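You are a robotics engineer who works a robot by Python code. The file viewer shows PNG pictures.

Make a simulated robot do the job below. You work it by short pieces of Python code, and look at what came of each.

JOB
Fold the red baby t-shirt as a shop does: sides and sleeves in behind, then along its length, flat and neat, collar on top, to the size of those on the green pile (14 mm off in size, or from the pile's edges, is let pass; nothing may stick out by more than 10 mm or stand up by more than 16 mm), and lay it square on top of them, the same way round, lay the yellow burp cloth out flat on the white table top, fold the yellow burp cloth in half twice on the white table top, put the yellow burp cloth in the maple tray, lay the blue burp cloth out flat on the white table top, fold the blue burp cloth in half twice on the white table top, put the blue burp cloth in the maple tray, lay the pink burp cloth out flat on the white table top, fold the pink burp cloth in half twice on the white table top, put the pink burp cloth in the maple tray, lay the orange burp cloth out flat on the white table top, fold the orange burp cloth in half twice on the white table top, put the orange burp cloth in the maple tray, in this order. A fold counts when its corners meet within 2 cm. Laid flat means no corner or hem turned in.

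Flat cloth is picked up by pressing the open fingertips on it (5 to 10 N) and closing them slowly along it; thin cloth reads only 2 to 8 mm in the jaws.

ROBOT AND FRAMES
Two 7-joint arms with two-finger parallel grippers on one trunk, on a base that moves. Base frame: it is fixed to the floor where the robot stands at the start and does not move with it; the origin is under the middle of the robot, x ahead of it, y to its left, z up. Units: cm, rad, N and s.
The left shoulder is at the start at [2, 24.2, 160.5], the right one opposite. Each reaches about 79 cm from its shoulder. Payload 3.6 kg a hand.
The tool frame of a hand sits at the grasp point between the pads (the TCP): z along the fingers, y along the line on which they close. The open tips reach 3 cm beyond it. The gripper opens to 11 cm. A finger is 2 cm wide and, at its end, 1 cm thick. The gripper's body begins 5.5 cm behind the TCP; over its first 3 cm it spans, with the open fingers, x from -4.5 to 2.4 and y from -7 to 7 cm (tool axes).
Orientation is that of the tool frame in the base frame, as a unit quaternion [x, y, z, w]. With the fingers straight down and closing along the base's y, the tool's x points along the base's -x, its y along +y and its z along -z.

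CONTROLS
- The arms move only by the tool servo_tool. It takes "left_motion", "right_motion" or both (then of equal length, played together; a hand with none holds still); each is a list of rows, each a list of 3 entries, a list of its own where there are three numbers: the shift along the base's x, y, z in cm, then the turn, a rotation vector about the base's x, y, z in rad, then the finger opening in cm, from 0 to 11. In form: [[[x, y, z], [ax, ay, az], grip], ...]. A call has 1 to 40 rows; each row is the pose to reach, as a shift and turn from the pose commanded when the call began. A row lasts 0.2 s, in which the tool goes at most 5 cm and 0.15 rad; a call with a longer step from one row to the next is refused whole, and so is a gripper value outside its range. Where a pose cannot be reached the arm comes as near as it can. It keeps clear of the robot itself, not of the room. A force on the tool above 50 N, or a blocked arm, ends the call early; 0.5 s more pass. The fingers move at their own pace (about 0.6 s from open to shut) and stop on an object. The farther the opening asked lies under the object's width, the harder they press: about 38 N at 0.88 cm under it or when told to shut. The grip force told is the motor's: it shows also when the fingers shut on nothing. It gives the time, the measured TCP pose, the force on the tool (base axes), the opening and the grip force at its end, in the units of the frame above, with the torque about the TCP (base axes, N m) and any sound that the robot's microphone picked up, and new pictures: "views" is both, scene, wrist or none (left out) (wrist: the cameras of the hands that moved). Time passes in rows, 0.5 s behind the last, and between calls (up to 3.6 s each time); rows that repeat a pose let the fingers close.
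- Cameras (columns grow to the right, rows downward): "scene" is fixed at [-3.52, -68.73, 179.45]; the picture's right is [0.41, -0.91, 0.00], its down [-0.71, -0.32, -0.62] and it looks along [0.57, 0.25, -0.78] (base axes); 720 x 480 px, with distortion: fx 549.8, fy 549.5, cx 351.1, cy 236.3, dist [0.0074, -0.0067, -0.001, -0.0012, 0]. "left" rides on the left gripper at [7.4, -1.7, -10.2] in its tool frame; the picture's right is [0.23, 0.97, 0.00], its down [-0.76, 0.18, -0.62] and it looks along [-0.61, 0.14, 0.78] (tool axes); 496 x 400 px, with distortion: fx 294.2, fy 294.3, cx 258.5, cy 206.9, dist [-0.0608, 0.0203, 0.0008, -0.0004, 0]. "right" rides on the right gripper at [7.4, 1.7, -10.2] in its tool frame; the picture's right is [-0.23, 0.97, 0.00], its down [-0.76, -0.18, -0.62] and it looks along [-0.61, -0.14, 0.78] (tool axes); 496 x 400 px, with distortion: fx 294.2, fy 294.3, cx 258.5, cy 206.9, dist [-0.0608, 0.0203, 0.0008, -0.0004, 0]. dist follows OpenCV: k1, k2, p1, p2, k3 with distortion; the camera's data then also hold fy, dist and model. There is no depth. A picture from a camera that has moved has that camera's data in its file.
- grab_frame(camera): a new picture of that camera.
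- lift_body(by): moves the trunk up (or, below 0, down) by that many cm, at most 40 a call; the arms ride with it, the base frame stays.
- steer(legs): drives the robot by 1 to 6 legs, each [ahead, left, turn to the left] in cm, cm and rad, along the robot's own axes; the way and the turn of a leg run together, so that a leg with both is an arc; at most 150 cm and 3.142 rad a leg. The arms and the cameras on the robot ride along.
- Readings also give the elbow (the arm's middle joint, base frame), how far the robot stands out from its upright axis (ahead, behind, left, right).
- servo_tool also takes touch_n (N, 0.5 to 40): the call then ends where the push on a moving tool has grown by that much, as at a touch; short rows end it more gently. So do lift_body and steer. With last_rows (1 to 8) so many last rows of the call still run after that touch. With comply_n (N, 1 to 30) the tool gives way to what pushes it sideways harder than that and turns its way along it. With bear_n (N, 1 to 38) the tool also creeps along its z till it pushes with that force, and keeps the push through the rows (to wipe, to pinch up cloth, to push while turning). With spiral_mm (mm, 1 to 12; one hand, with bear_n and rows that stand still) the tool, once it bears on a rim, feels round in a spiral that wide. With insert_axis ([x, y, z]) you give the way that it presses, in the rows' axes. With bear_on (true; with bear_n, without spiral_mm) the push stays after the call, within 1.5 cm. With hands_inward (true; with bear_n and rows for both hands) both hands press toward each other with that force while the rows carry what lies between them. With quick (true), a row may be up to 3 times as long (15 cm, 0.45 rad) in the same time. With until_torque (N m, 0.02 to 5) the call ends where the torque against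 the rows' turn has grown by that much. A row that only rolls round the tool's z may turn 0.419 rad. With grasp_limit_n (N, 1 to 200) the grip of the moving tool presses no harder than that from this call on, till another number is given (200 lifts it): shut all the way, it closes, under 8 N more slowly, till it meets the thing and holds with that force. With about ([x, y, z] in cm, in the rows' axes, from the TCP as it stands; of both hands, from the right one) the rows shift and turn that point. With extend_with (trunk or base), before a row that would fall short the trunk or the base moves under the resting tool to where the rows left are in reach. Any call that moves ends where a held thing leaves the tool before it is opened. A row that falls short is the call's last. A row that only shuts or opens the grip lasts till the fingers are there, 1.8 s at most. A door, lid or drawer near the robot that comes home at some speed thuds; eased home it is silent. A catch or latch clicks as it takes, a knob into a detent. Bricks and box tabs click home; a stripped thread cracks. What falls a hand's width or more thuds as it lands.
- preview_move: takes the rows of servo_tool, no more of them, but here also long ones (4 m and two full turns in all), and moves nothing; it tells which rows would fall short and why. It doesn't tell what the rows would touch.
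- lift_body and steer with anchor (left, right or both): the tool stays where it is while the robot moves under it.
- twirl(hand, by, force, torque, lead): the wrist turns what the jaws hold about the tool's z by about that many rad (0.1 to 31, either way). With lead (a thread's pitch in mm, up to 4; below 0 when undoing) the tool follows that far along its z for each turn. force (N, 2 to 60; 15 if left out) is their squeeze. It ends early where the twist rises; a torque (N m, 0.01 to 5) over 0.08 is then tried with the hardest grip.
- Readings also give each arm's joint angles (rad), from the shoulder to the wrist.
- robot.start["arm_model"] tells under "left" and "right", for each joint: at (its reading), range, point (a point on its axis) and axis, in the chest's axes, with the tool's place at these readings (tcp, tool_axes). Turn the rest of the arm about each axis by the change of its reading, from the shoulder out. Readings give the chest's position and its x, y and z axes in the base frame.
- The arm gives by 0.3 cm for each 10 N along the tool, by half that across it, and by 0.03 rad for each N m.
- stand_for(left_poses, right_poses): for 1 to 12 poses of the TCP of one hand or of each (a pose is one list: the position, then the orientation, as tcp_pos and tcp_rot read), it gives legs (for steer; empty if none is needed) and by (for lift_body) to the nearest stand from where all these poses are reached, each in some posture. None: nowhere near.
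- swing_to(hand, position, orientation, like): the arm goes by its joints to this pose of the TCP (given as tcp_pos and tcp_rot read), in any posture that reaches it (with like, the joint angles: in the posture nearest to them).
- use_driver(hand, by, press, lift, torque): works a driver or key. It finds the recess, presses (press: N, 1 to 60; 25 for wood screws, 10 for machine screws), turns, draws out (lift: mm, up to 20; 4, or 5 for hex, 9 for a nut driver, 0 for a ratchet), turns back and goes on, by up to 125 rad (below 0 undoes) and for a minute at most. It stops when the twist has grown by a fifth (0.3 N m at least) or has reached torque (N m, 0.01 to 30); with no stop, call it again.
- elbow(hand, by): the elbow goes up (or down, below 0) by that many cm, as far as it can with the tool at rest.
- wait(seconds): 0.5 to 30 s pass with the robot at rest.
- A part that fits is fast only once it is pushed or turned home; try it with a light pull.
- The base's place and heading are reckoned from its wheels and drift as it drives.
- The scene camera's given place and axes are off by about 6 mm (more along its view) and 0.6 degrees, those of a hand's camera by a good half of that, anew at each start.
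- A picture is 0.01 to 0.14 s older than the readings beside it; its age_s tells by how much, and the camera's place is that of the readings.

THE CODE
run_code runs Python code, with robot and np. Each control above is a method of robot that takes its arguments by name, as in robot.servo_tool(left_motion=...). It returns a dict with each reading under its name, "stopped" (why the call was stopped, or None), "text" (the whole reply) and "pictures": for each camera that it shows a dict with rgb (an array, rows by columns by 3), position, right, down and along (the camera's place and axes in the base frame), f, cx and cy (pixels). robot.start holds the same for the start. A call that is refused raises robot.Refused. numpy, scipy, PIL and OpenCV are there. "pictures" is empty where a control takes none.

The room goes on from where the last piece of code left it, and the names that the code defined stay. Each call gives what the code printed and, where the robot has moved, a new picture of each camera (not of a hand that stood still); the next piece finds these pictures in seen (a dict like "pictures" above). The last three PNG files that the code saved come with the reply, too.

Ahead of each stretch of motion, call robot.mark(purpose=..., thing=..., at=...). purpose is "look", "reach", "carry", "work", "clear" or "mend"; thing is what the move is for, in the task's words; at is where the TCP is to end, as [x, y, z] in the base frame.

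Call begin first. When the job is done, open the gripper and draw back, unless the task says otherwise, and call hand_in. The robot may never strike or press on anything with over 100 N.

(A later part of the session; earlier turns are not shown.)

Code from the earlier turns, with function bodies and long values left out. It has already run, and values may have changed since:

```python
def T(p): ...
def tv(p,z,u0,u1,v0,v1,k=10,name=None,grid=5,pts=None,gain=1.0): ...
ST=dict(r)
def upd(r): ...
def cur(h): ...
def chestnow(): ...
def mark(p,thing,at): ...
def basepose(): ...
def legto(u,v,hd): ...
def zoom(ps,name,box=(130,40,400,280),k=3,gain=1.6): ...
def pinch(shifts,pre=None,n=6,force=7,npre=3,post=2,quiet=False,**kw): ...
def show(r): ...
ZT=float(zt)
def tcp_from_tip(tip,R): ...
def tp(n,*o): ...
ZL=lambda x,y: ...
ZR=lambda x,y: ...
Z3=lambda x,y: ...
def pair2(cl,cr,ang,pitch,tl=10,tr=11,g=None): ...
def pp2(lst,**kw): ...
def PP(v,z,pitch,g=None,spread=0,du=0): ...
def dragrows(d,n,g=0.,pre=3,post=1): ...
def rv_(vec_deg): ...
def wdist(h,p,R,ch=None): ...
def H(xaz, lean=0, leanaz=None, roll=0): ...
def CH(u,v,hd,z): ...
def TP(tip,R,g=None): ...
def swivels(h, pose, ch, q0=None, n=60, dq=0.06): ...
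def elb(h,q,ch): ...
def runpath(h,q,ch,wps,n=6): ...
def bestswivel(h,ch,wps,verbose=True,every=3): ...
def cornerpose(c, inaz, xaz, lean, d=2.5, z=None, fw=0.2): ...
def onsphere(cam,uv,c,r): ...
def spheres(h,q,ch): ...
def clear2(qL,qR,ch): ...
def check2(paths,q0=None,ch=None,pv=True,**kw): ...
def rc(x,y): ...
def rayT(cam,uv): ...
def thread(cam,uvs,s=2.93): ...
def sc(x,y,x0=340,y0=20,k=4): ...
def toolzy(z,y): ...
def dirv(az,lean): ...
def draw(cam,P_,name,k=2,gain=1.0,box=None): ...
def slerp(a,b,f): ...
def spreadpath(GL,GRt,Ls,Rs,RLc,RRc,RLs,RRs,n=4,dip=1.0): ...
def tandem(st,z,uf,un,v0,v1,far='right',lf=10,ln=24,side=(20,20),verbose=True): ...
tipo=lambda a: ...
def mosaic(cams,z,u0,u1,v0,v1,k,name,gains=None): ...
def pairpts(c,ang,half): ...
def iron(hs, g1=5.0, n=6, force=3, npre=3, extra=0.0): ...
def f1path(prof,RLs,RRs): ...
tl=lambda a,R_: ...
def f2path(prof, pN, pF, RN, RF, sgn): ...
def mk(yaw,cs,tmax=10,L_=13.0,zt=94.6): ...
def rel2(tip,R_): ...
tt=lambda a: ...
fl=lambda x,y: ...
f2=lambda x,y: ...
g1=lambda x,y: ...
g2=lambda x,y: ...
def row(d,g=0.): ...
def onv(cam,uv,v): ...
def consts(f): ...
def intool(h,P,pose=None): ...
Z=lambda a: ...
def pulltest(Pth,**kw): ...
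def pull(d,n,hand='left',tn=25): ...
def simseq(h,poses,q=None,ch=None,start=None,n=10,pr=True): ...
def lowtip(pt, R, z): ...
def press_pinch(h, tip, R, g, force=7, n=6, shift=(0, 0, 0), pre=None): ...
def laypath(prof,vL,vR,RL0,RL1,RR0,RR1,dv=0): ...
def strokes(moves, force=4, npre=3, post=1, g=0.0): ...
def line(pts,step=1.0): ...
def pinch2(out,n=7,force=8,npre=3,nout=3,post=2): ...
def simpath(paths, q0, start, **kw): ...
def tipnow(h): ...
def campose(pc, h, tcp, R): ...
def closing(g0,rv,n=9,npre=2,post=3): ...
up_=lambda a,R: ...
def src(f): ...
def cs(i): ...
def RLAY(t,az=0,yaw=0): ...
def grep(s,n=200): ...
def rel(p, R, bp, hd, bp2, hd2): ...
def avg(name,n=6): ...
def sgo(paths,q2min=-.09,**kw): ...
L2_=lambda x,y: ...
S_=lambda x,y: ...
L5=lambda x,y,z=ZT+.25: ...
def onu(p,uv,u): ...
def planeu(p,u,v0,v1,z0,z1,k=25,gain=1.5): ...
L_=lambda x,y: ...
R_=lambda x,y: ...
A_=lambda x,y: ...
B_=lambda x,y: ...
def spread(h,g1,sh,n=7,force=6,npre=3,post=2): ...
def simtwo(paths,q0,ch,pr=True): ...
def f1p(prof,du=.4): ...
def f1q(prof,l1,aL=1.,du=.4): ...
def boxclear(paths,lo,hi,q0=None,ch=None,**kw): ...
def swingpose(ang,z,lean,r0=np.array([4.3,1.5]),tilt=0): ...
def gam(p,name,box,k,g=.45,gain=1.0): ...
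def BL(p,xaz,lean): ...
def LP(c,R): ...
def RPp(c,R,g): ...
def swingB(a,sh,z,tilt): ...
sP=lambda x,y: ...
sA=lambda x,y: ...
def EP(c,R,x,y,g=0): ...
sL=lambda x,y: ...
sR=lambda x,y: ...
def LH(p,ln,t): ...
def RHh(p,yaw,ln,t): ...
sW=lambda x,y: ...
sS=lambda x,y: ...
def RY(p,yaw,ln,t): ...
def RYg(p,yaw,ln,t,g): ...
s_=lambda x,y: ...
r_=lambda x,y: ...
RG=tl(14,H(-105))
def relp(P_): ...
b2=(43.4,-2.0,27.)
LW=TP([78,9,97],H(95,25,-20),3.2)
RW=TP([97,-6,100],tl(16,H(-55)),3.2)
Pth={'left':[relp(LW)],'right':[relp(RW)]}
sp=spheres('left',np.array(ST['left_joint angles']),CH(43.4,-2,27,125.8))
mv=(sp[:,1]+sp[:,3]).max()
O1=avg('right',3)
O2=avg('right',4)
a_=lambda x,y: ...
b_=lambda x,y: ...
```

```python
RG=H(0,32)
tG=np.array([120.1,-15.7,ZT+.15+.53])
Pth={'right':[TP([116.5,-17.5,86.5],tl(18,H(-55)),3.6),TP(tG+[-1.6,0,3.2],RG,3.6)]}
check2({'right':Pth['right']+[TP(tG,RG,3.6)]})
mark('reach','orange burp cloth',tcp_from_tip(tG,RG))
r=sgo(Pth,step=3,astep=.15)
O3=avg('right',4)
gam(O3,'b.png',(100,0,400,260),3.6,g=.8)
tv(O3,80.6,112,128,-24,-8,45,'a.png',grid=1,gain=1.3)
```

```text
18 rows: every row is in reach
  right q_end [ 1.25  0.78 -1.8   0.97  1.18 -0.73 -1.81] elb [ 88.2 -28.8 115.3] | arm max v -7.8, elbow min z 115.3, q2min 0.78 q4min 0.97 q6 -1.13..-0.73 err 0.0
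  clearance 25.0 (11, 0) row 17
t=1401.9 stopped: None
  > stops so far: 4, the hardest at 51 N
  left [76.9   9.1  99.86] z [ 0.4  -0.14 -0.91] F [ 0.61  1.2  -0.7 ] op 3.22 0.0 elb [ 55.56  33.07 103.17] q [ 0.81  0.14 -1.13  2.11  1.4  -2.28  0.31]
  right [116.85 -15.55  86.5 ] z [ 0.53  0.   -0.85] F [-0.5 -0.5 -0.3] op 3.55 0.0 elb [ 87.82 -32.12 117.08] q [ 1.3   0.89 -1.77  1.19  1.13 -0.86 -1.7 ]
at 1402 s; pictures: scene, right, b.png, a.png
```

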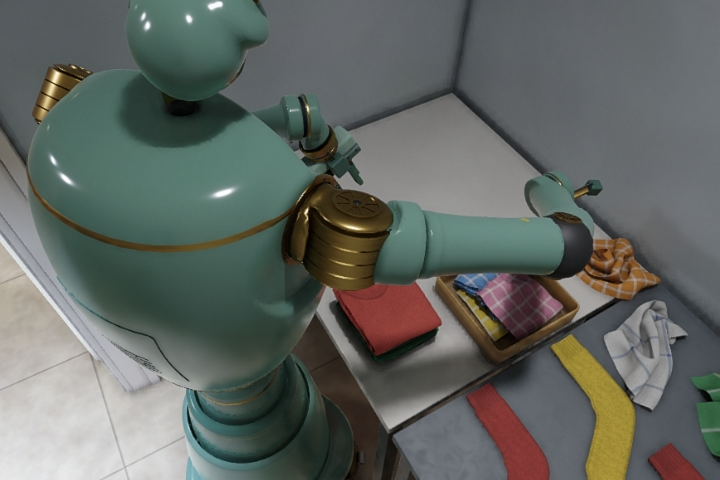

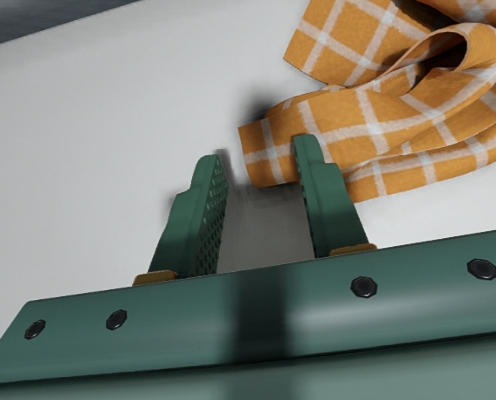

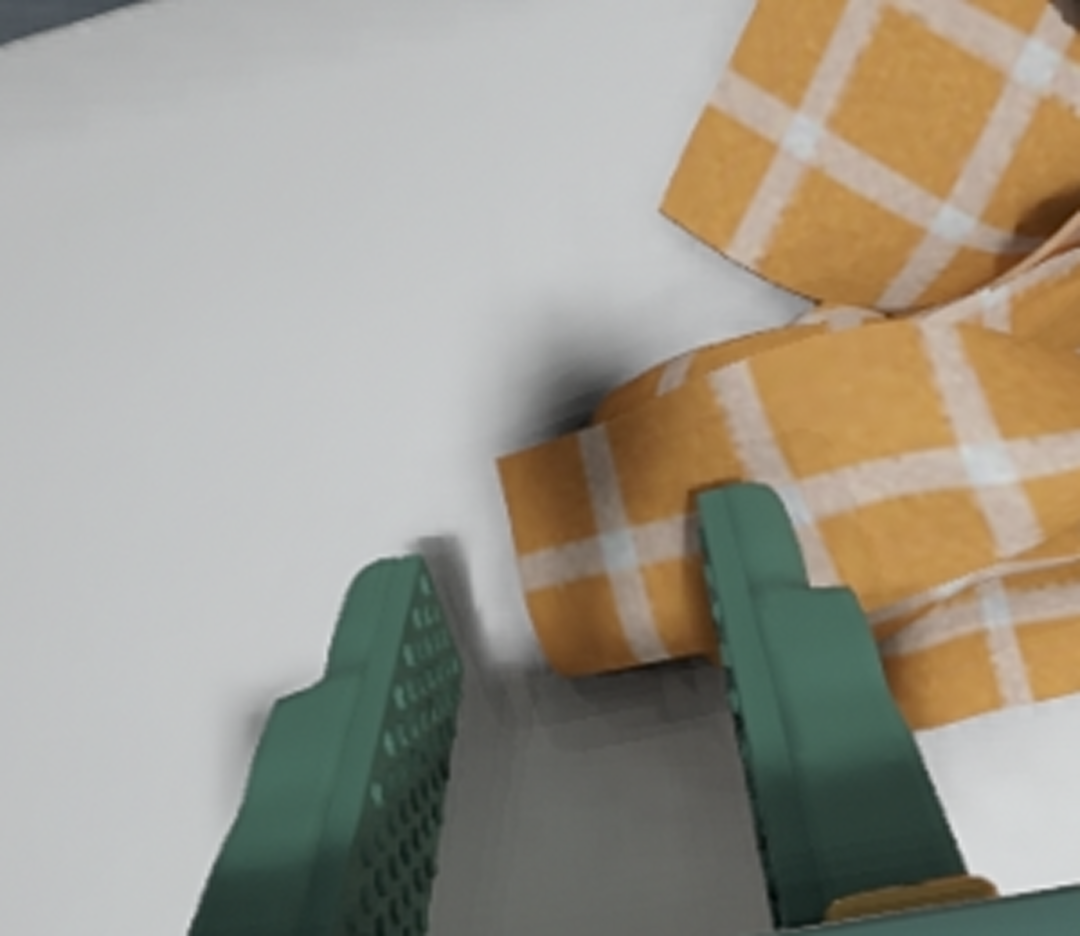

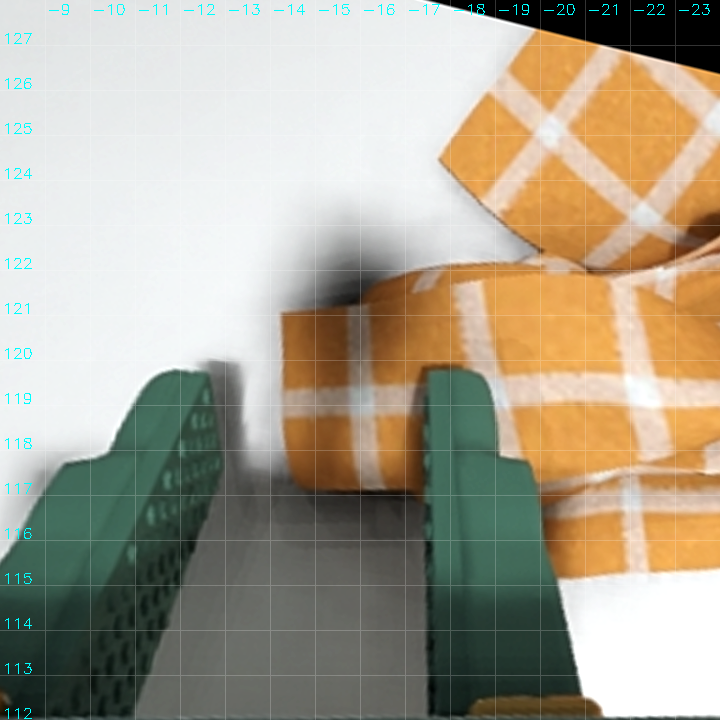

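```python
c_=lambda x,y:(O3,(100+x/3.6,y/3.6))
C3=tp('C3',a_(293,298),c_(659,211));tp('C3 cross',a_(221,222),c_(802,137));tp('cross2',a_(122,188),c_(1035,62))
for ln in (36,42,46):
    t3,R3=cornerpose(C3,-88,0,ln,d=2.4)
    print(ln,t3.round(2));check2({'right':[TP(t3+[-2,0,3.6],R3,3.3),TP(t3,R3,3.3)]})
```

```text
C3 [124.74 -17.74  79.61] [0.06, 0.06]
C3 cross [125.2  -20.27  80.06] [0.09, 0.09]
cross2 [123.33 -22.14  84.91] [0.33, 0.33]
36 [125.43 -20.14  80.67]
5 rows: every row is in reach
  right q_end [ 1.18  0.65 -1.7   0.52  1.47 -0.53 -2.35] elb [ 88.  -25.3 112.9] | arm max v -9.3, elbow min z 112.9, q2min 0.65 q4min 0.52 q6 -0.82..-0.53 err 0.0
  clearance 23.8 (11, 0) row 4
42 [125.37 -20.14  80.75]
5 rows: every row is in reach
  right q_end [ 1.18  0.71 -1.79  0.68  1.05 -0.44 -1.91] elb [ 87.8 -27.3 113.3] | arm max v -9.3, elbow min z 113.3, q2min 0.71 q4min 0.68 q6 -0.81..-0.44 err 0.0
  clearance 24.5 (11, 0) row 4
46 [125.32 -20.14  80.81]
5 rows: every row is in reach
  right q_end [ 1.15  0.74 -1.77  0.74  0.74 -0.44 -1.63] elb [ 87.4 -28.2 113. ] | arm max v -9.3, elbow min z 113.0, q2min 0.74 q4min 0.74 q6 -0.81..-0.44 err 0.0
  clearance 24.7 (11, 0) row 4
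at 1402 s; pictures: scene
```

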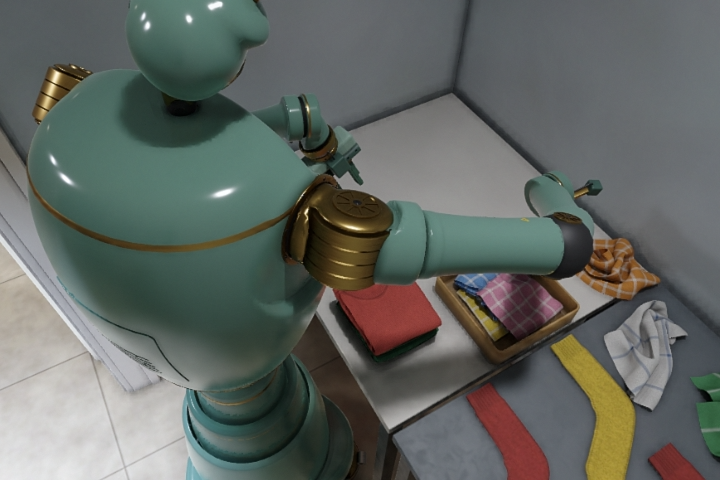

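```python
t3,R3=cornerpose([124.6,-17.75],-82,0,42,d=2.4)
mark('reach','orange burp cloth',tcp_from_tip(t3,R3))
r=sgo({'right':[TP(t3+[-3,1.5,4.2],H(0,39),3.3),TP(t3+[-.9,0,1.6],R3,3.3)]},step=2.5,quiet=True)
O4=avg('right',2)
r=sgo({'right':[TP(t3+[-.1,0,.1],R3,3.3)]},step=.8,touch_n=4)
O5=avg('right',3)
zoom([O4,O5],'a.png',box=(130,30,380,240),k=3,gain=1.2);print(tipnow('right'))
```

```text
t=1404.6 stopped: None
  > stops so far: 4, the hardest at 51 N
  left [76.9   9.08 99.86] z [ 0.4  -0.14 -0.91] F [-0.46  0.28 -0.9 ] op 3.22 0.1 elb [ 55.56  33.07 103.17] q [ 0.81  0.14 -1.13  2.11  1.4  -2.28  0.31]
  right [123.57 -20.12  83.16] z [ 0.67 -0.   -0.74] F [-0.56  0.58 -0.3 ] op 3.35 0.0 elb [ 87.71 -27.22 113.19] q [ 1.18  0.72 -1.76  0.68  1.03 -0.46 -1.91]
[125.58 -20.13  80.94]
at 1405 s; pictures: scene, right, a.png
```

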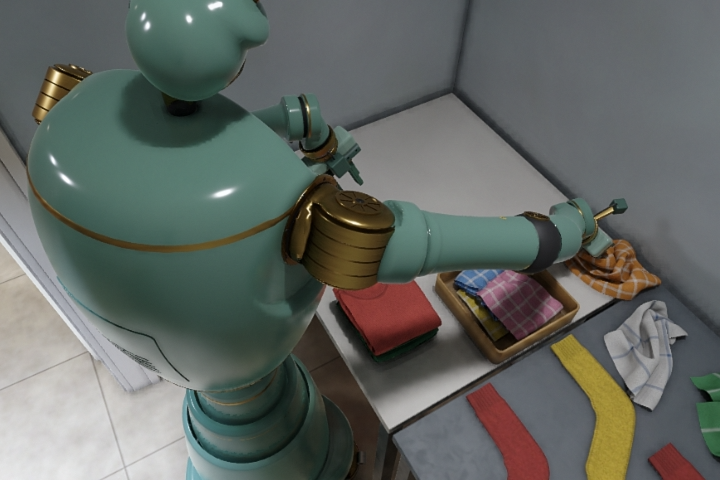

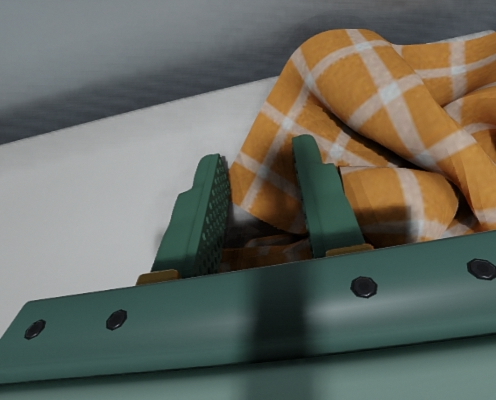

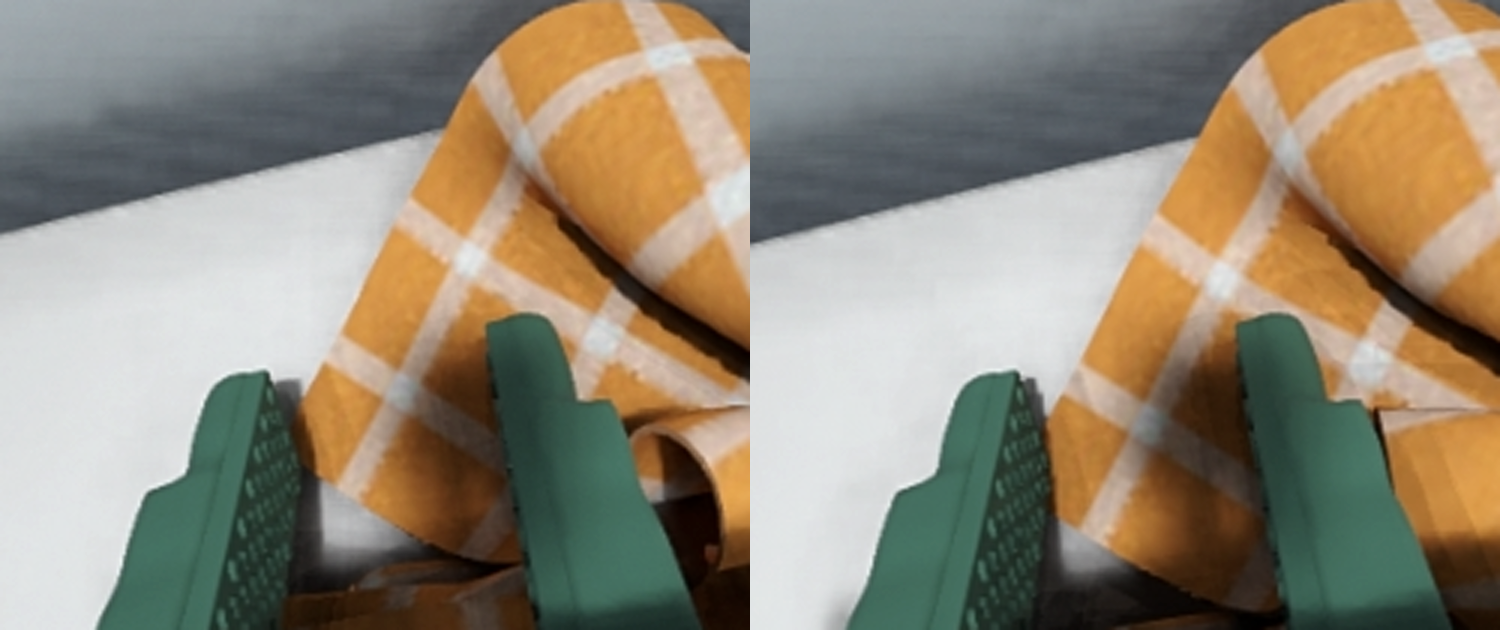

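```python
mark('work','orange burp cloth',cur('right')[0]+[0,0,-.3])
r=pinch({'right':[0,0,0]},force=9,n=7,npre=4)
t=tipnow('right');print(t)
r=sgo({'right':[TP(t+[-.8,.6,2],R3,0),TP(t+[-2,3,5.5],H(0,40),0)]},step=1.5)
O5=avg('right',3);pS=avg('scene',3)
zoom([O5],'a.png',box=(100,0,496,260),k=3,gain=1.2)
```

```text
t=1408.4 stopped: None
  > stops so far: 4, the hardest at 51 N
  left [76.74  9.28 99.86] z [ 0.4  -0.14 -0.91] F [-0.42  0.06  0.4 ] op 3.22 0.0 elb [ 55.56  33.07 103.17] q [ 0.81  0.14 -1.13  2.11  1.4  -2.28  0.31]
  right [124.23 -19.88  82.87] z [ 0.67 -0.   -0.74] F [-1.65  0.89 10.9 ] op 0.2 37.4 elb [ 87.83 -25.47 112.58] q [ 1.17  0.66 -1.76  0.56  1.17 -0.42 -2.07]
[126.25 -19.89  80.65]
t=1410.1 stopped: None
  > stops so far: 4, the hardest at 51 N
  left [76.84  9.13 99.78] z [ 0.39 -0.14 -0.91] F [-0.52 -0.14  0.1 ] op 3.22 0.1 elb [ 55.56  33.07 103.17] q [ 0.81  0.14 -1.13  2.11  1.4  -2.28  0.31]
  right [122.1  -16.96  88.12] z [ 0.64 -0.   -0.76] F [0.16 0.62 0.  ] op 0.19 38.2 elb [ 88.21 -30.12 116.92] q [ 1.28  0.83 -1.74  1.01  1.01 -0.72 -1.75]
at 1410 s; pictures: scene, right, a.png
```

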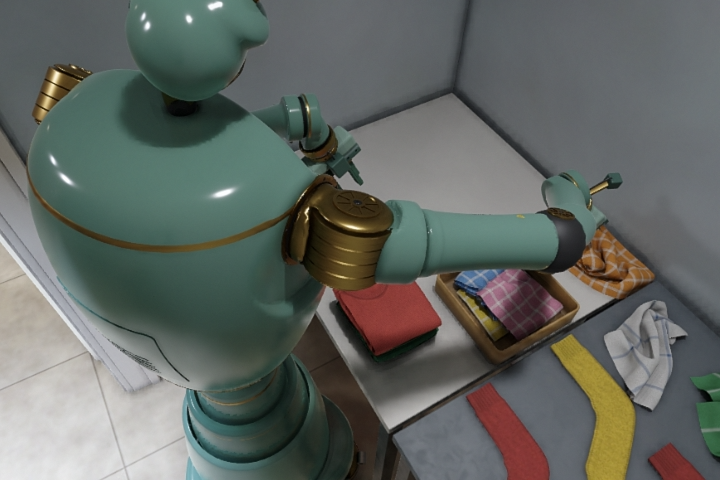

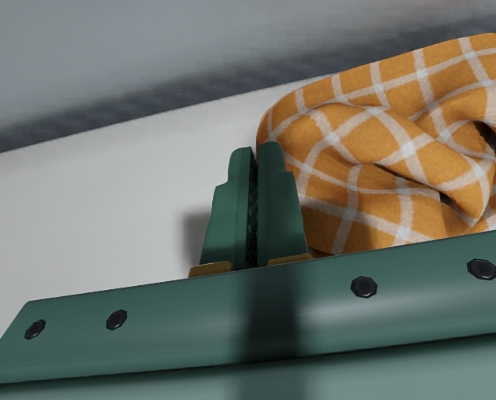

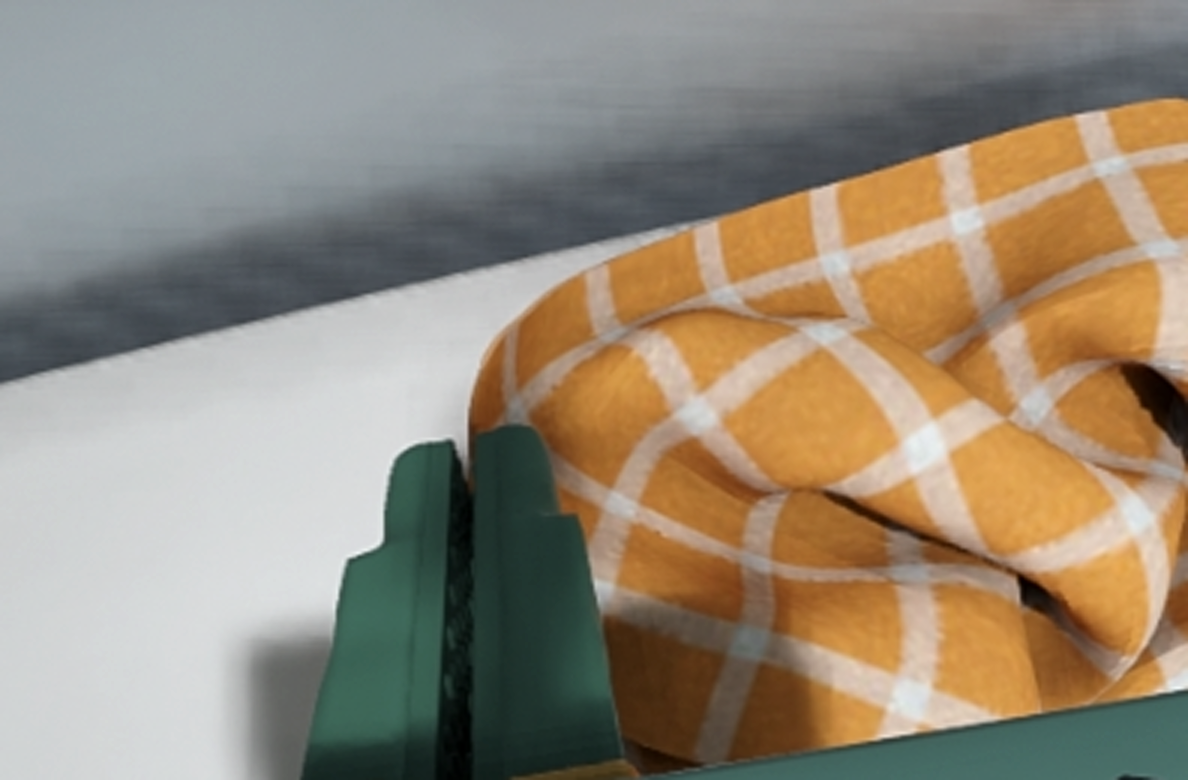

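```python
bp,hd=basepose();b2=(43.2,-2.6,13.)
RH1=H(-200,30,25)
hang=relp(TP([107,7,121],RH1,0));print(hang[0])
Pth={'right':[TP([122,-11,94],H(-10,40,10),0),TP([118,-2,104],H(-60,36,25),0),TP([112,10,114],H(-125,32,35),0),hang]}
q=check2(Pth,astep=.15)
c=CH(*b2,125.8)
o=simtwo({'right':[TP([107,7,121],RH1),TP([106,7,114],H(-205,30,25)),TP([98,6,105],H(-215,25,25)),TP([86,4,93],H(-225,15,25)),TP([76,4,82],H(-225,10,60))]},q,c)
```

```text
[101.53  21.88 123.6 ]
27 rows: every row is in reach
  right q_end [ 1.95  0.25 -1.56  1.2   1.93 -1.63  2.04] elb [ 88.1 -11.9 134.4] | arm max v 26.7, elbow min z 117.3, q2min 0.25 q4min 1.05 q6 -1.63..-0.75 err 0.0
  clearance 18.6 (11, 24) row 24
   r [105.6   6.4 123.6] q [ 1.94  0.23 -1.55  1.15  1.93 -1.63  2.01] elb [ 83. -23. 134.] maxv 11.9 marg 0.63 q4min 1.15 err 0.0
   r [104.6   6.4 116.6] q [ 1.84  0.28 -1.62  1.31  1.79 -1.51  2.17] elb [ 84. -24. 131.] maxv 11.8 marg 0.64 q4min 1.17 err 0.0
   r [ 96.9   5.5 107.7] q [ 1.77  0.36 -1.74  1.64  1.69 -1.47  2.63] elb [ 85. -26. 129.] maxv 12.2 marg 0.38 q4min 1.35 err 0.0
   r [85.3  3.7 95.9] q [ 1.61  0.33 -1.89  1.89  1.56 -1.45  3.  ] elb [ 85. -26. 123.] maxv 12.2 marg 0.00 q4min 1.68 err 0.0
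   r [75.7  3.5 85. ] q [ 1.04  0.36 -1.66  1.9   1.28 -1.63  3.  ] elb [ 79. -28. 108.] maxv 11.3 marg 0.00 q4min 1.90 err 0.0
at 1410 s; pictures: scene
```

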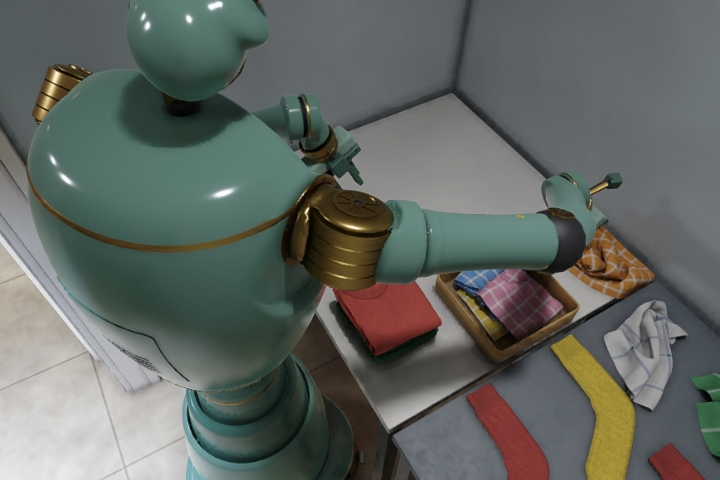

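```python
RH1=H(55,36,35)
hang=relp(TP([107,7,121],RH1,0));print(hang[0])
Pth={'right':[TP([122,-11,94],H(8,40,10),0),TP([118,-2,104],H(25,38,22),0),TP([112,10,114],H(48,37,36),0),hang]}
q=check2(Pth,astep=.15)
o=simtwo({'right':[TP([107,7,121],RH1),TP([106,7,114],H(60,36,40)),TP([98,6,105],H(72,33,50)),TP([86,4,93],H(85,30,65)),TP([76,4,82],H(98,28,90))]},q,c)
```

```text
[101.54  21.5  123.43]
17 rows: every row is in reach
  right q_end [ 1.93  0.36 -1.56  1.35  1.83 -1.44 -2.41] elb [ 89.1 -15.  133.7] | arm max v 24.9, elbow min z 117.3, q2min 0.36 q4min 1.05 q6 -1.44..-0.74 err 0.0
  clearance 19.9 (11, 13) row 16
   r [105.6   6.  123.4] q [ 1.92  0.34 -1.56  1.3   1.84 -1.44 -2.44] elb [ 84. -26. 134.] maxv 9.6 marg 0.56 q4min 1.30 err 0.0
   r [104.6   5.9 116.4] q [ 1.79  0.4  -1.58  1.43  1.7  -1.3  -2.5 ] elb [ 84. -28. 130.] maxv 9.6 marg 0.50 q4min 1.32 err 0.0
   r [ 96.9   4.7 107.5] q [ 1.66  0.52 -1.64  1.75  1.54 -1.21 -2.5 ] elb [ 84. -31. 126.] maxv 9.3 marg 0.50 q4min 1.47 err 0.0
   r [85.4  2.6 95.6] q [ 1.42  0.61 -1.76  2.04  1.2  -1.11 -2.47] elb [ 83. -34. 119.] maxv 8.7 marg 0.47 q4min 1.79 err 0.0
   r [76.   2.6 84.6] q [ 1.18  0.54 -1.89  1.97  1.02 -0.92 -2.7 ] elb [ 80. -33. 112.] maxv 7.2 marg 0.31 q4min 1.97 err 0.0
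at 1410 s; pictures: scene
```

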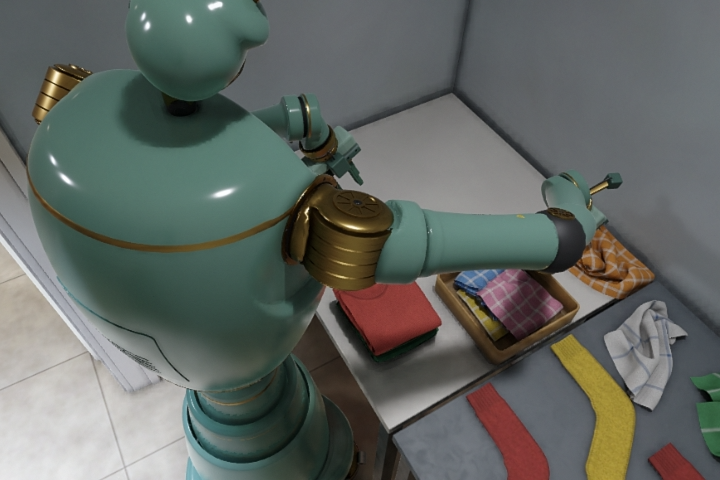

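```python
mark('carry','orange burp cloth',[105.6,6,123.4])
r=sgo(Pth,step=3.2,astep=.15,quiet=True)
r=upd(robot.steer(legs=[legto(*b2)]));show(r);print(basepose(),tipnow('right'),tipnow('left'))
pS=avg('scene',3);pR=avg('right',3)
gam(pS,'a.png',(380,20,600,260),4,g=.7);gam(pR,'b.png',(80,0,420,260),3,g=.8)
```

```text
t=1416.5 stopped: None
  > stops so far: 4, the hardest at 51 N
  left [78.45  0.28 99.7 ] z [ 0.35 -0.23 -0.91] F [-0.26  0.18 -0.3 ] op 3.22 0.1 elb [ 64.03  28.67 103.03] q [ 0.81  0.14 -1.13  2.12  1.4  -2.28  0.32]
  right [105.52   5.64 123.52] z [ 0.48  0.33 -0.81] F [ 0.45 -0.78 -0.4 ] op 0.17 38.4 elb [ 84.07 -26.37 133.76] q [ 1.93  0.36 -1.56  1.34  1.85 -1.45 -2.42]
(array([43.7 , -2.64]), np.float64(12.844138840610087)) [106.95   6.65 121.08] [79.49 -0.42 96.98]
at 1420 s; pictures: scene, right, left, a.png, b.png
```

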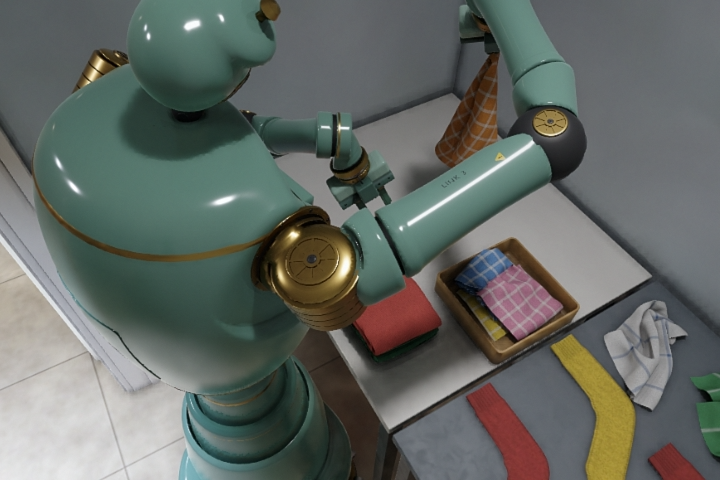

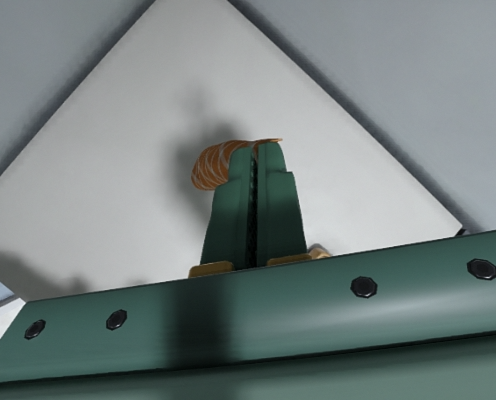

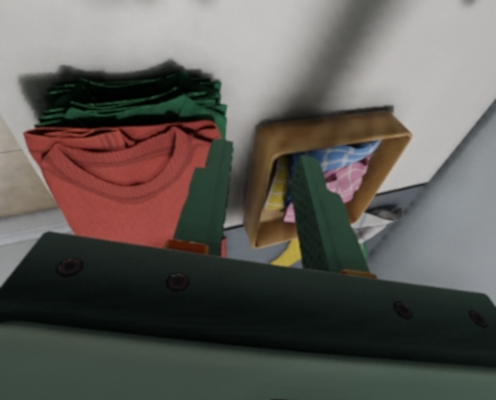

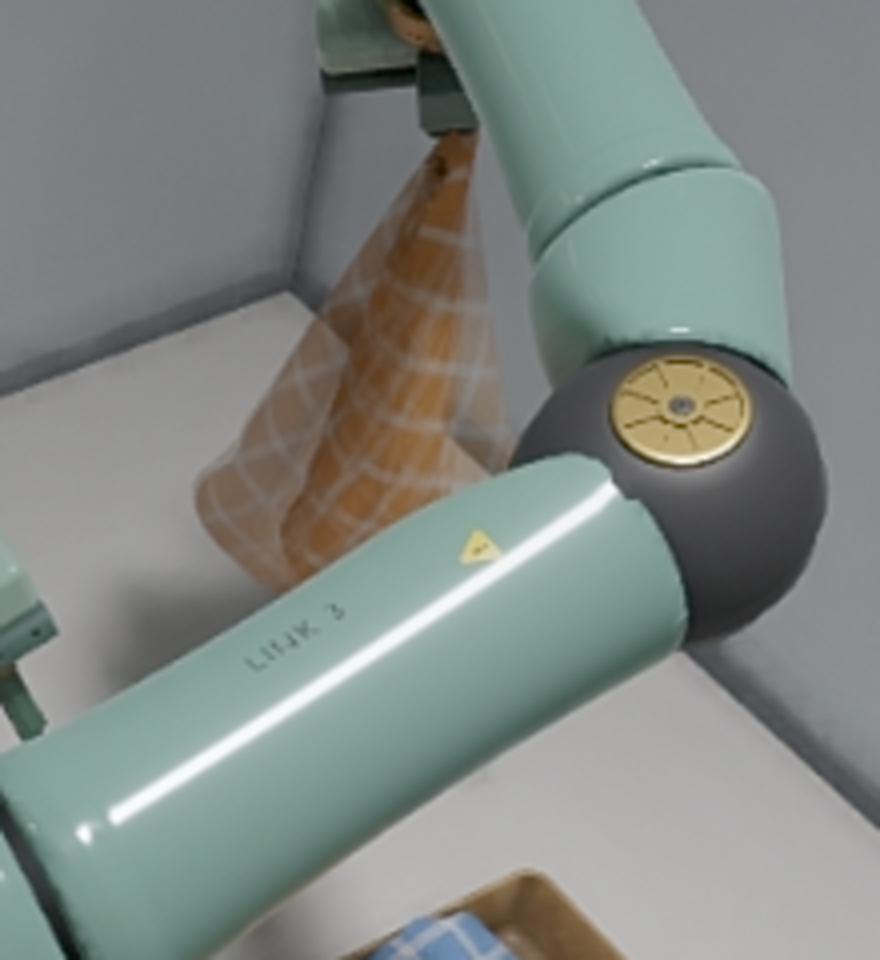

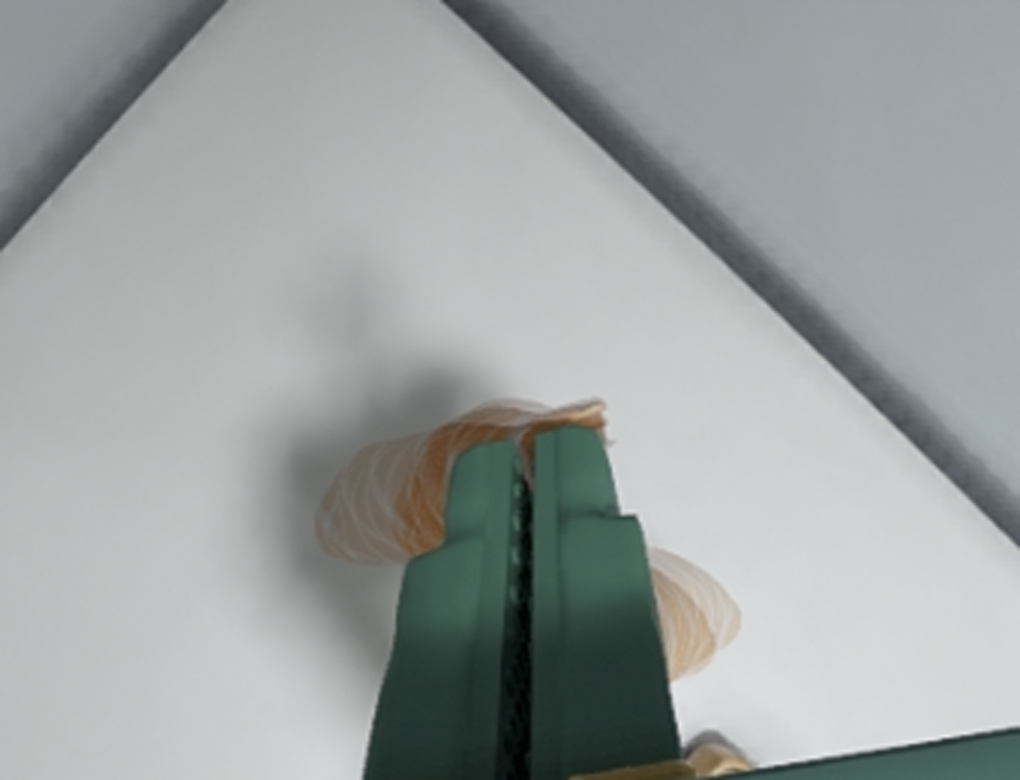

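```python
pS=avg('scene',2);gam(pS,'a.png',(380,20,600,260),4,g=.7)
Pth={'right':[TP([107,7,115],H(60,36,40),0),TP([103,7,110],H(66,35,45),0),TP([96,6.5,103.5],H(74,33,52),0),TP([89,5.5,97],H(80,31,60),0),TP([82,4.5,90.5],H(85,30,68),0)],
     'left':[TP([81,8,97],H(85,25,-15),3.3),TP([83,15,97],H(70,26,-10),3.3),TP([86,20,96],H(55,28,-8),3.3),TP([90,21,95],H(40,30,-5),3.3),TP([93,20,93],H(25,32,-5),3.3)]}
q=check2(Pth,step=2.8)
```

```text
18 rows: every row is in reach
  left q_end [ 0.84  0.52 -0.98  1.86  1.07 -1.69 -1.4 ] elb [ 60.3  40.  106. ] | arm max v 47.9, elbow min z 102.9, q2min 0.16 q4min 1.86 q6 -2.33..-1.69 err 0.0
  right q_end [ 1.35  0.58 -1.8   2.12  1.07 -1.15 -2.33] elb [ 82.6 -33.4 116.4] | arm max v 9.5, elbow min z 116.4, q2min 0.37 q4min 1.35 q6 -1.44..-1.15 err 0.0
  clearance 7.2 (19, 24) row 15
at 1425 s; pictures: scene, a.png
```

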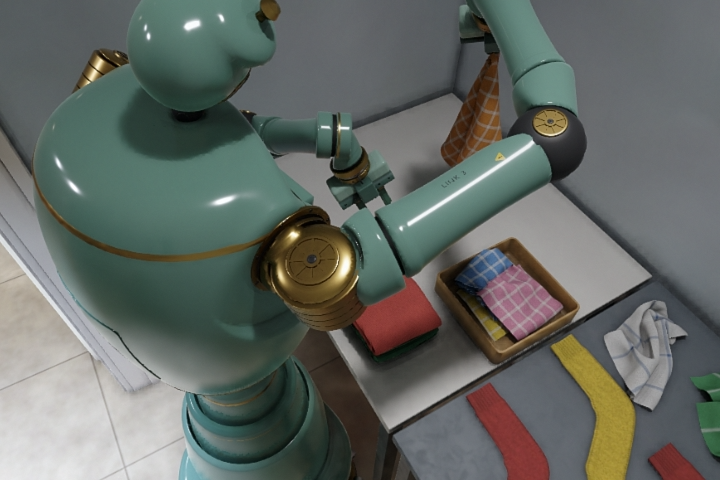

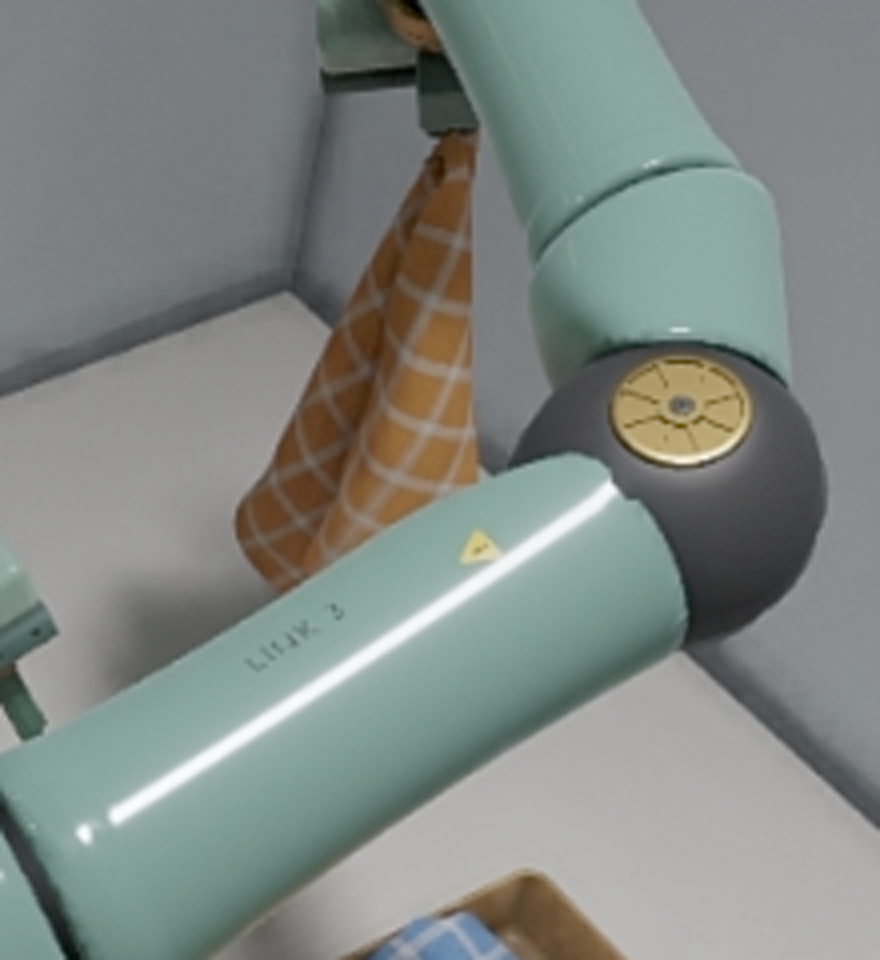

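```python
Pth['left']=[TP([82,6,97],H(90,27,-20),3.3),TP([86,12,97],H(96,29,-12),3.3),TP([90,16,96],H(102,31,-6),3.3),TP([94,18,95],H(106,33,-2),3.3),TP([97,19,94],H(110,35,0),3.3)]
q=check2(Pth,step=2.8)
```

```text
17 rows: every row is in reach
  left q_end [ 0.82  0.36 -0.87  1.73  0.94 -1.73 -0.02] elb [ 62.1  35.7 104.3] | arm max v 42.9, elbow min z 102.8, q2min 0.16 q4min 1.73 q6 -2.28..-1.73 err 0.0
  right q_end [ 1.35  0.58 -1.8   2.12  1.07 -1.15 -2.33] elb [ 82.6 -33.4 116.4] | arm max v 9.5, elbow min z 116.4, q2min 0.37 q4min 1.36 q6 -1.43..-1.15 err 0.0
  clearance 6.2 (12, 24) row 12
at 1426 s; pictures: scene
```

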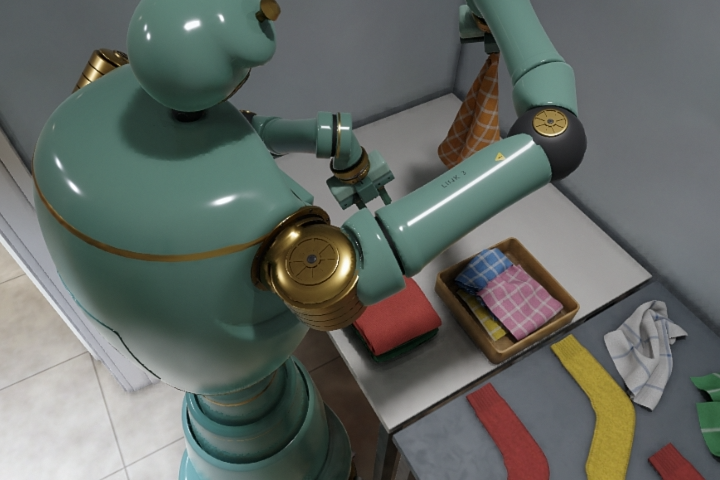

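```python
ch=chestnow();qn=np.array(ST['left_joint angles'])
mid=TP([92,17,96],H(100,31,-6),3.3)
qm=simseq('left',[TP([86,12,97],H(96,29,-12)),mid],ch=ch)[-1]
for q_ in swivels('left',mid,ch,q0=qm)[::2]:
    sp=spheres('left',q_,ch)
    if 92<sp[4,2]<106 and q_[1]>-.3:
        print(q_.round(2),sp[4,:3].round(1),(sp[:,1]+sp[:,3]).max().round(1))
        simseq('left',[TP([100,13,81],H(0,30)),TP([101,27,110],H(50,40,25)),TP([75,27,82],H(50,28,50))],q=q_,ch=ch)
```

```text
l [84.6 12.3 99.6] q [ 0.78  0.37 -0.95  2.12  1.26 -2.15  0.22] elb [ 61.  36. 104.] maxv 41.8 marg 0.38 q4min 2.12 err 0.0
   l [90.5 17.2 98.6] q [ 0.81  0.4  -0.87  1.92  1.14 -1.94  0.  ] elb [ 61.  37. 104.] maxv 42.9 marg 0.41 q4min 1.92 err 0.0
[ 0.86  0.44 -0.95  1.92  1.16 -1.89  0.04] [ 61.8  38.1 105.8] 44.1
   l [98.5 13.  83.6] q [ 1.06  0.19 -1.46  1.18  0.91 -1.18 -1.85] elb [ 68.  31. 108.] maxv 43.8 marg 0.59 q4min 1.18 err 0.0
   l [ 99.3  26.2 112.3] q [ 1.36  0.46 -1.1   1.65  1.32 -2.04 -0.88] elb [ 68.  40. 118.] maxv 45.9 marg 0.65 q4min 1.28 err 0.0
   l [74.1 25.9 84.6] q [ 0.78  0.73 -1.47  2.1   1.03 -2.08 -0.41] elb [ 55.  44. 106.] maxv 50.4 marg 0.40 q4min 1.75 err 0.0
[ 0.75  0.36 -0.8   1.92  1.12 -1.99 -0.04] [ 60.8  35.6 103.1] 41.6
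   l [98.5 13.  83.6] q [ 1.01  0.18 -1.36  1.18  0.87 -1.21 -1.9 ] elb [ 67.  31. 107.] maxv 41.6 marg 0.58 q4min 1.18 err 0.0
   l [ 99.3  26.2 112.3] q [ 1.26  0.41 -0.97  1.65  1.28 -2.13 -0.91] elb [ 68.  39. 116.] maxv 44.6 marg 0.63 q4min 1.28 err 0.0
   l [74.1 25.9 84.6] q [ 0.64  0.72 -1.31  2.1   0.99 -2.13 -0.5 ] elb [ 53.  43. 104.] maxv 49.4 marg 0.40 q4min 1.75 err 0.0
[ 0.66  0.26 -0.67  1.92  1.06 -2.07 -0.13] [ 59.8  32.5 100.9] 38.5
   l [98.5 13.  83.6] q [ 0.96  0.17 -1.28  1.18  0.83 -1.24 -1.94] elb [ 66.  30. 106.] maxv 39.6 marg 0.57 q4min 1.18 err 0.0
   l [ 99.3  26.2 112.3] q [ 1.19  0.36 -0.84  1.65  1.22 -2.2  -0.96] elb [ 68.  37. 113.] maxv 43.1 marg 0.62 q4min 1.28 err 0.0
   l [74.1 25.9 84.6] q [ 0.51  0.68 -1.15  2.1   0.93 -2.17 -0.59] elb [ 51.  42. 102.] maxv 48.1 marg 0.40 q4min 1.75 err 0.0
[ 0.58  0.14 -0.54  1.92  0.99 -2.14 -0.23] [58.9 28.9 99.1] 34.9
   l [98.5 13.  83.6] q [ 0.92  0.16 -1.21  1.18  0.8  -1.27 -1.97] elb [ 66.  30. 105.] maxv 38.1 marg 0.56 q4min 1.18 err 0.0
   l [ 99.3  26.2 112.3] q [ 1.12  0.29 -0.73  1.65  1.16 -2.27 -1.01] elb [ 68.  35. 112.] maxv 41.4 marg 0.60 q4min 1.28 err 0.0
   l [74.1 25.9 84.6] q [ 0.39  0.63 -1.01  2.1   0.87 -2.2  -0.69] elb [ 49.  40. 100.] maxv 46.4 marg 0.40 q4min 1.75 err 0.0
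[ 0.51  0.02 -0.43  1.92  0.9  -2.19 -0.35] [58.2 25.1 98.1] 31.1
   l [98.5 13.  83.6] q [ 0.88  0.14 -1.14  1.18  0.76 -1.29 -2.01] elb [ 65.  29. 104.] maxv 36.7 marg 0.48 q4min 1.18 err 0.0
   l [ 99.3  26.2 112.3] q [ 1.06  0.22 -0.62  1.65  1.08 -2.31 -1.08] elb [ 68.  33. 110.] maxv 39.8 marg 0.55 q4min 1.28 err 0.0
   l [74.1 25.9 84.6] q [ 0.28  0.56 -0.88  2.1   0.8  -2.21 -0.8 ] elb [47. 38. 99.] maxv 44.3 marg 0.38 q4min 1.75 err 0.0
[ 0.46 -0.1  -0.33  1.92  0.79 -2.2  -0.49] [57.6 21.3 97.7] 28.1
   l [98.5 13.  83.6] q [ 0.84  0.12 -1.06  1.18  0.72 -1.31 -2.05] elb [ 65.  28. 104.] maxv 35.4 marg 0.37 q4min 1.18 err 0.0
   l [ 99.3  26.2 112.3] q [ 1.    0.14 -0.52  1.65  0.98 -2.34 -1.16] elb [ 68.  31. 108.] maxv 38.1 marg 0.52 q4min 1.28 err 0.0
   l [74.1 25.9 84.6] q [ 0.19  0.49 -0.75  2.1   0.71 -2.2  -0.93] elb [45. 36. 97.] maxv 41.9 marg 0.37 q4min 1.75 err 0.0
[ 0.43 -0.22 -0.24  1.92  0.68 -2.2  -0.63] [57.3 17.7 97.9] 27.9
   l [98.5 13.  83.6] q [ 0.8   0.09 -0.98  1.18  0.68 -1.33 -2.1 ] elb [ 64.  28. 103.] maxv 34.1 marg 0.26 q4min 1.18 err 0.0
   l [ 99.3  26.2 112.3] q [ 0.96  0.05 -0.42  1.65  0.87 -2.35 -1.27] elb [ 68.  28. 107.] maxv 36.4 marg 0.45 q4min 1.28 err 0.0
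   l [74.1 25.9 84.6] q [ 0.11  0.4  -0.64  2.1   0.61 -2.18 -1.07] elb [44. 33. 96.] maxv 39.2 marg 0.38 q4min 1.75 err 0.0
at 1426 s; pictures: none, as the robot has not moved
```

```python
mark('work','orange burp cloth',[82,4.5,93])
r=upd(robot.elbow(hand='left',by=-2));print(T(r['left_elbow']),r['left_joint angles'])
q=check2(Pth,step=2.6,pv=False)
r=sgo(Pth,step=2.6,cmin=2)
pS=avg('scene',3);pR=avg('right',2);pL=avg('left',3)
gam(pS,'a.png',(350,60,570,290),4,g=.7);gam(pL,'b.png',(0,0,496,280),2.6,g=.7)
```

```text
[ 62.27  27.06 101.03] [0.716, 0.089, -1.049, 2.115, 1.393, -2.384, 0.283]
  left q_end [ 0.76  0.31 -0.78  1.73  0.9  -1.77 -0.07] elb [ 61.5  34.2 102.9] | arm max v 41.0, elbow min z 100.9, q2min 0.11 q4min 1.73 q6 -2.39..-1.77 err 0.0
  right q_end [ 1.35  0.58 -1.8   2.12  1.07 -1.15 -2.33] elb [ 82.8 -33.4 116.3] | arm max v 9.5, elbow min z 116.3, q2min 0.37 q4min 1.36 q6 -1.43..-1.15 err 0.0
  clearance 6.2 (12, 24) row 14
t=1432.8 stopped: None
  > stops so far: 4, the hardest at 51 N
  left [95.56 18.96 96.45] z [ 0.57  0.01 -0.82] F [0.56 0.42 0.5 ] op 3.22 0.0 elb [ 61.65  33.9  103.42] q [ 0.76  0.31 -0.79  1.72  0.91 -1.76 -0.07]
  right [81.17  3.06 93.03] z [ 0.18  0.46 -0.87] F [ 0.46 -0.28  0.5 ] op 0.17 38.0 elb [ 82.77 -33.37 116.4 ] q [ 1.34  0.58 -1.8   2.12  1.07 -1.15 -2.33]
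at 1433 s; pictures: scene, right, left, a.png, b.png
```

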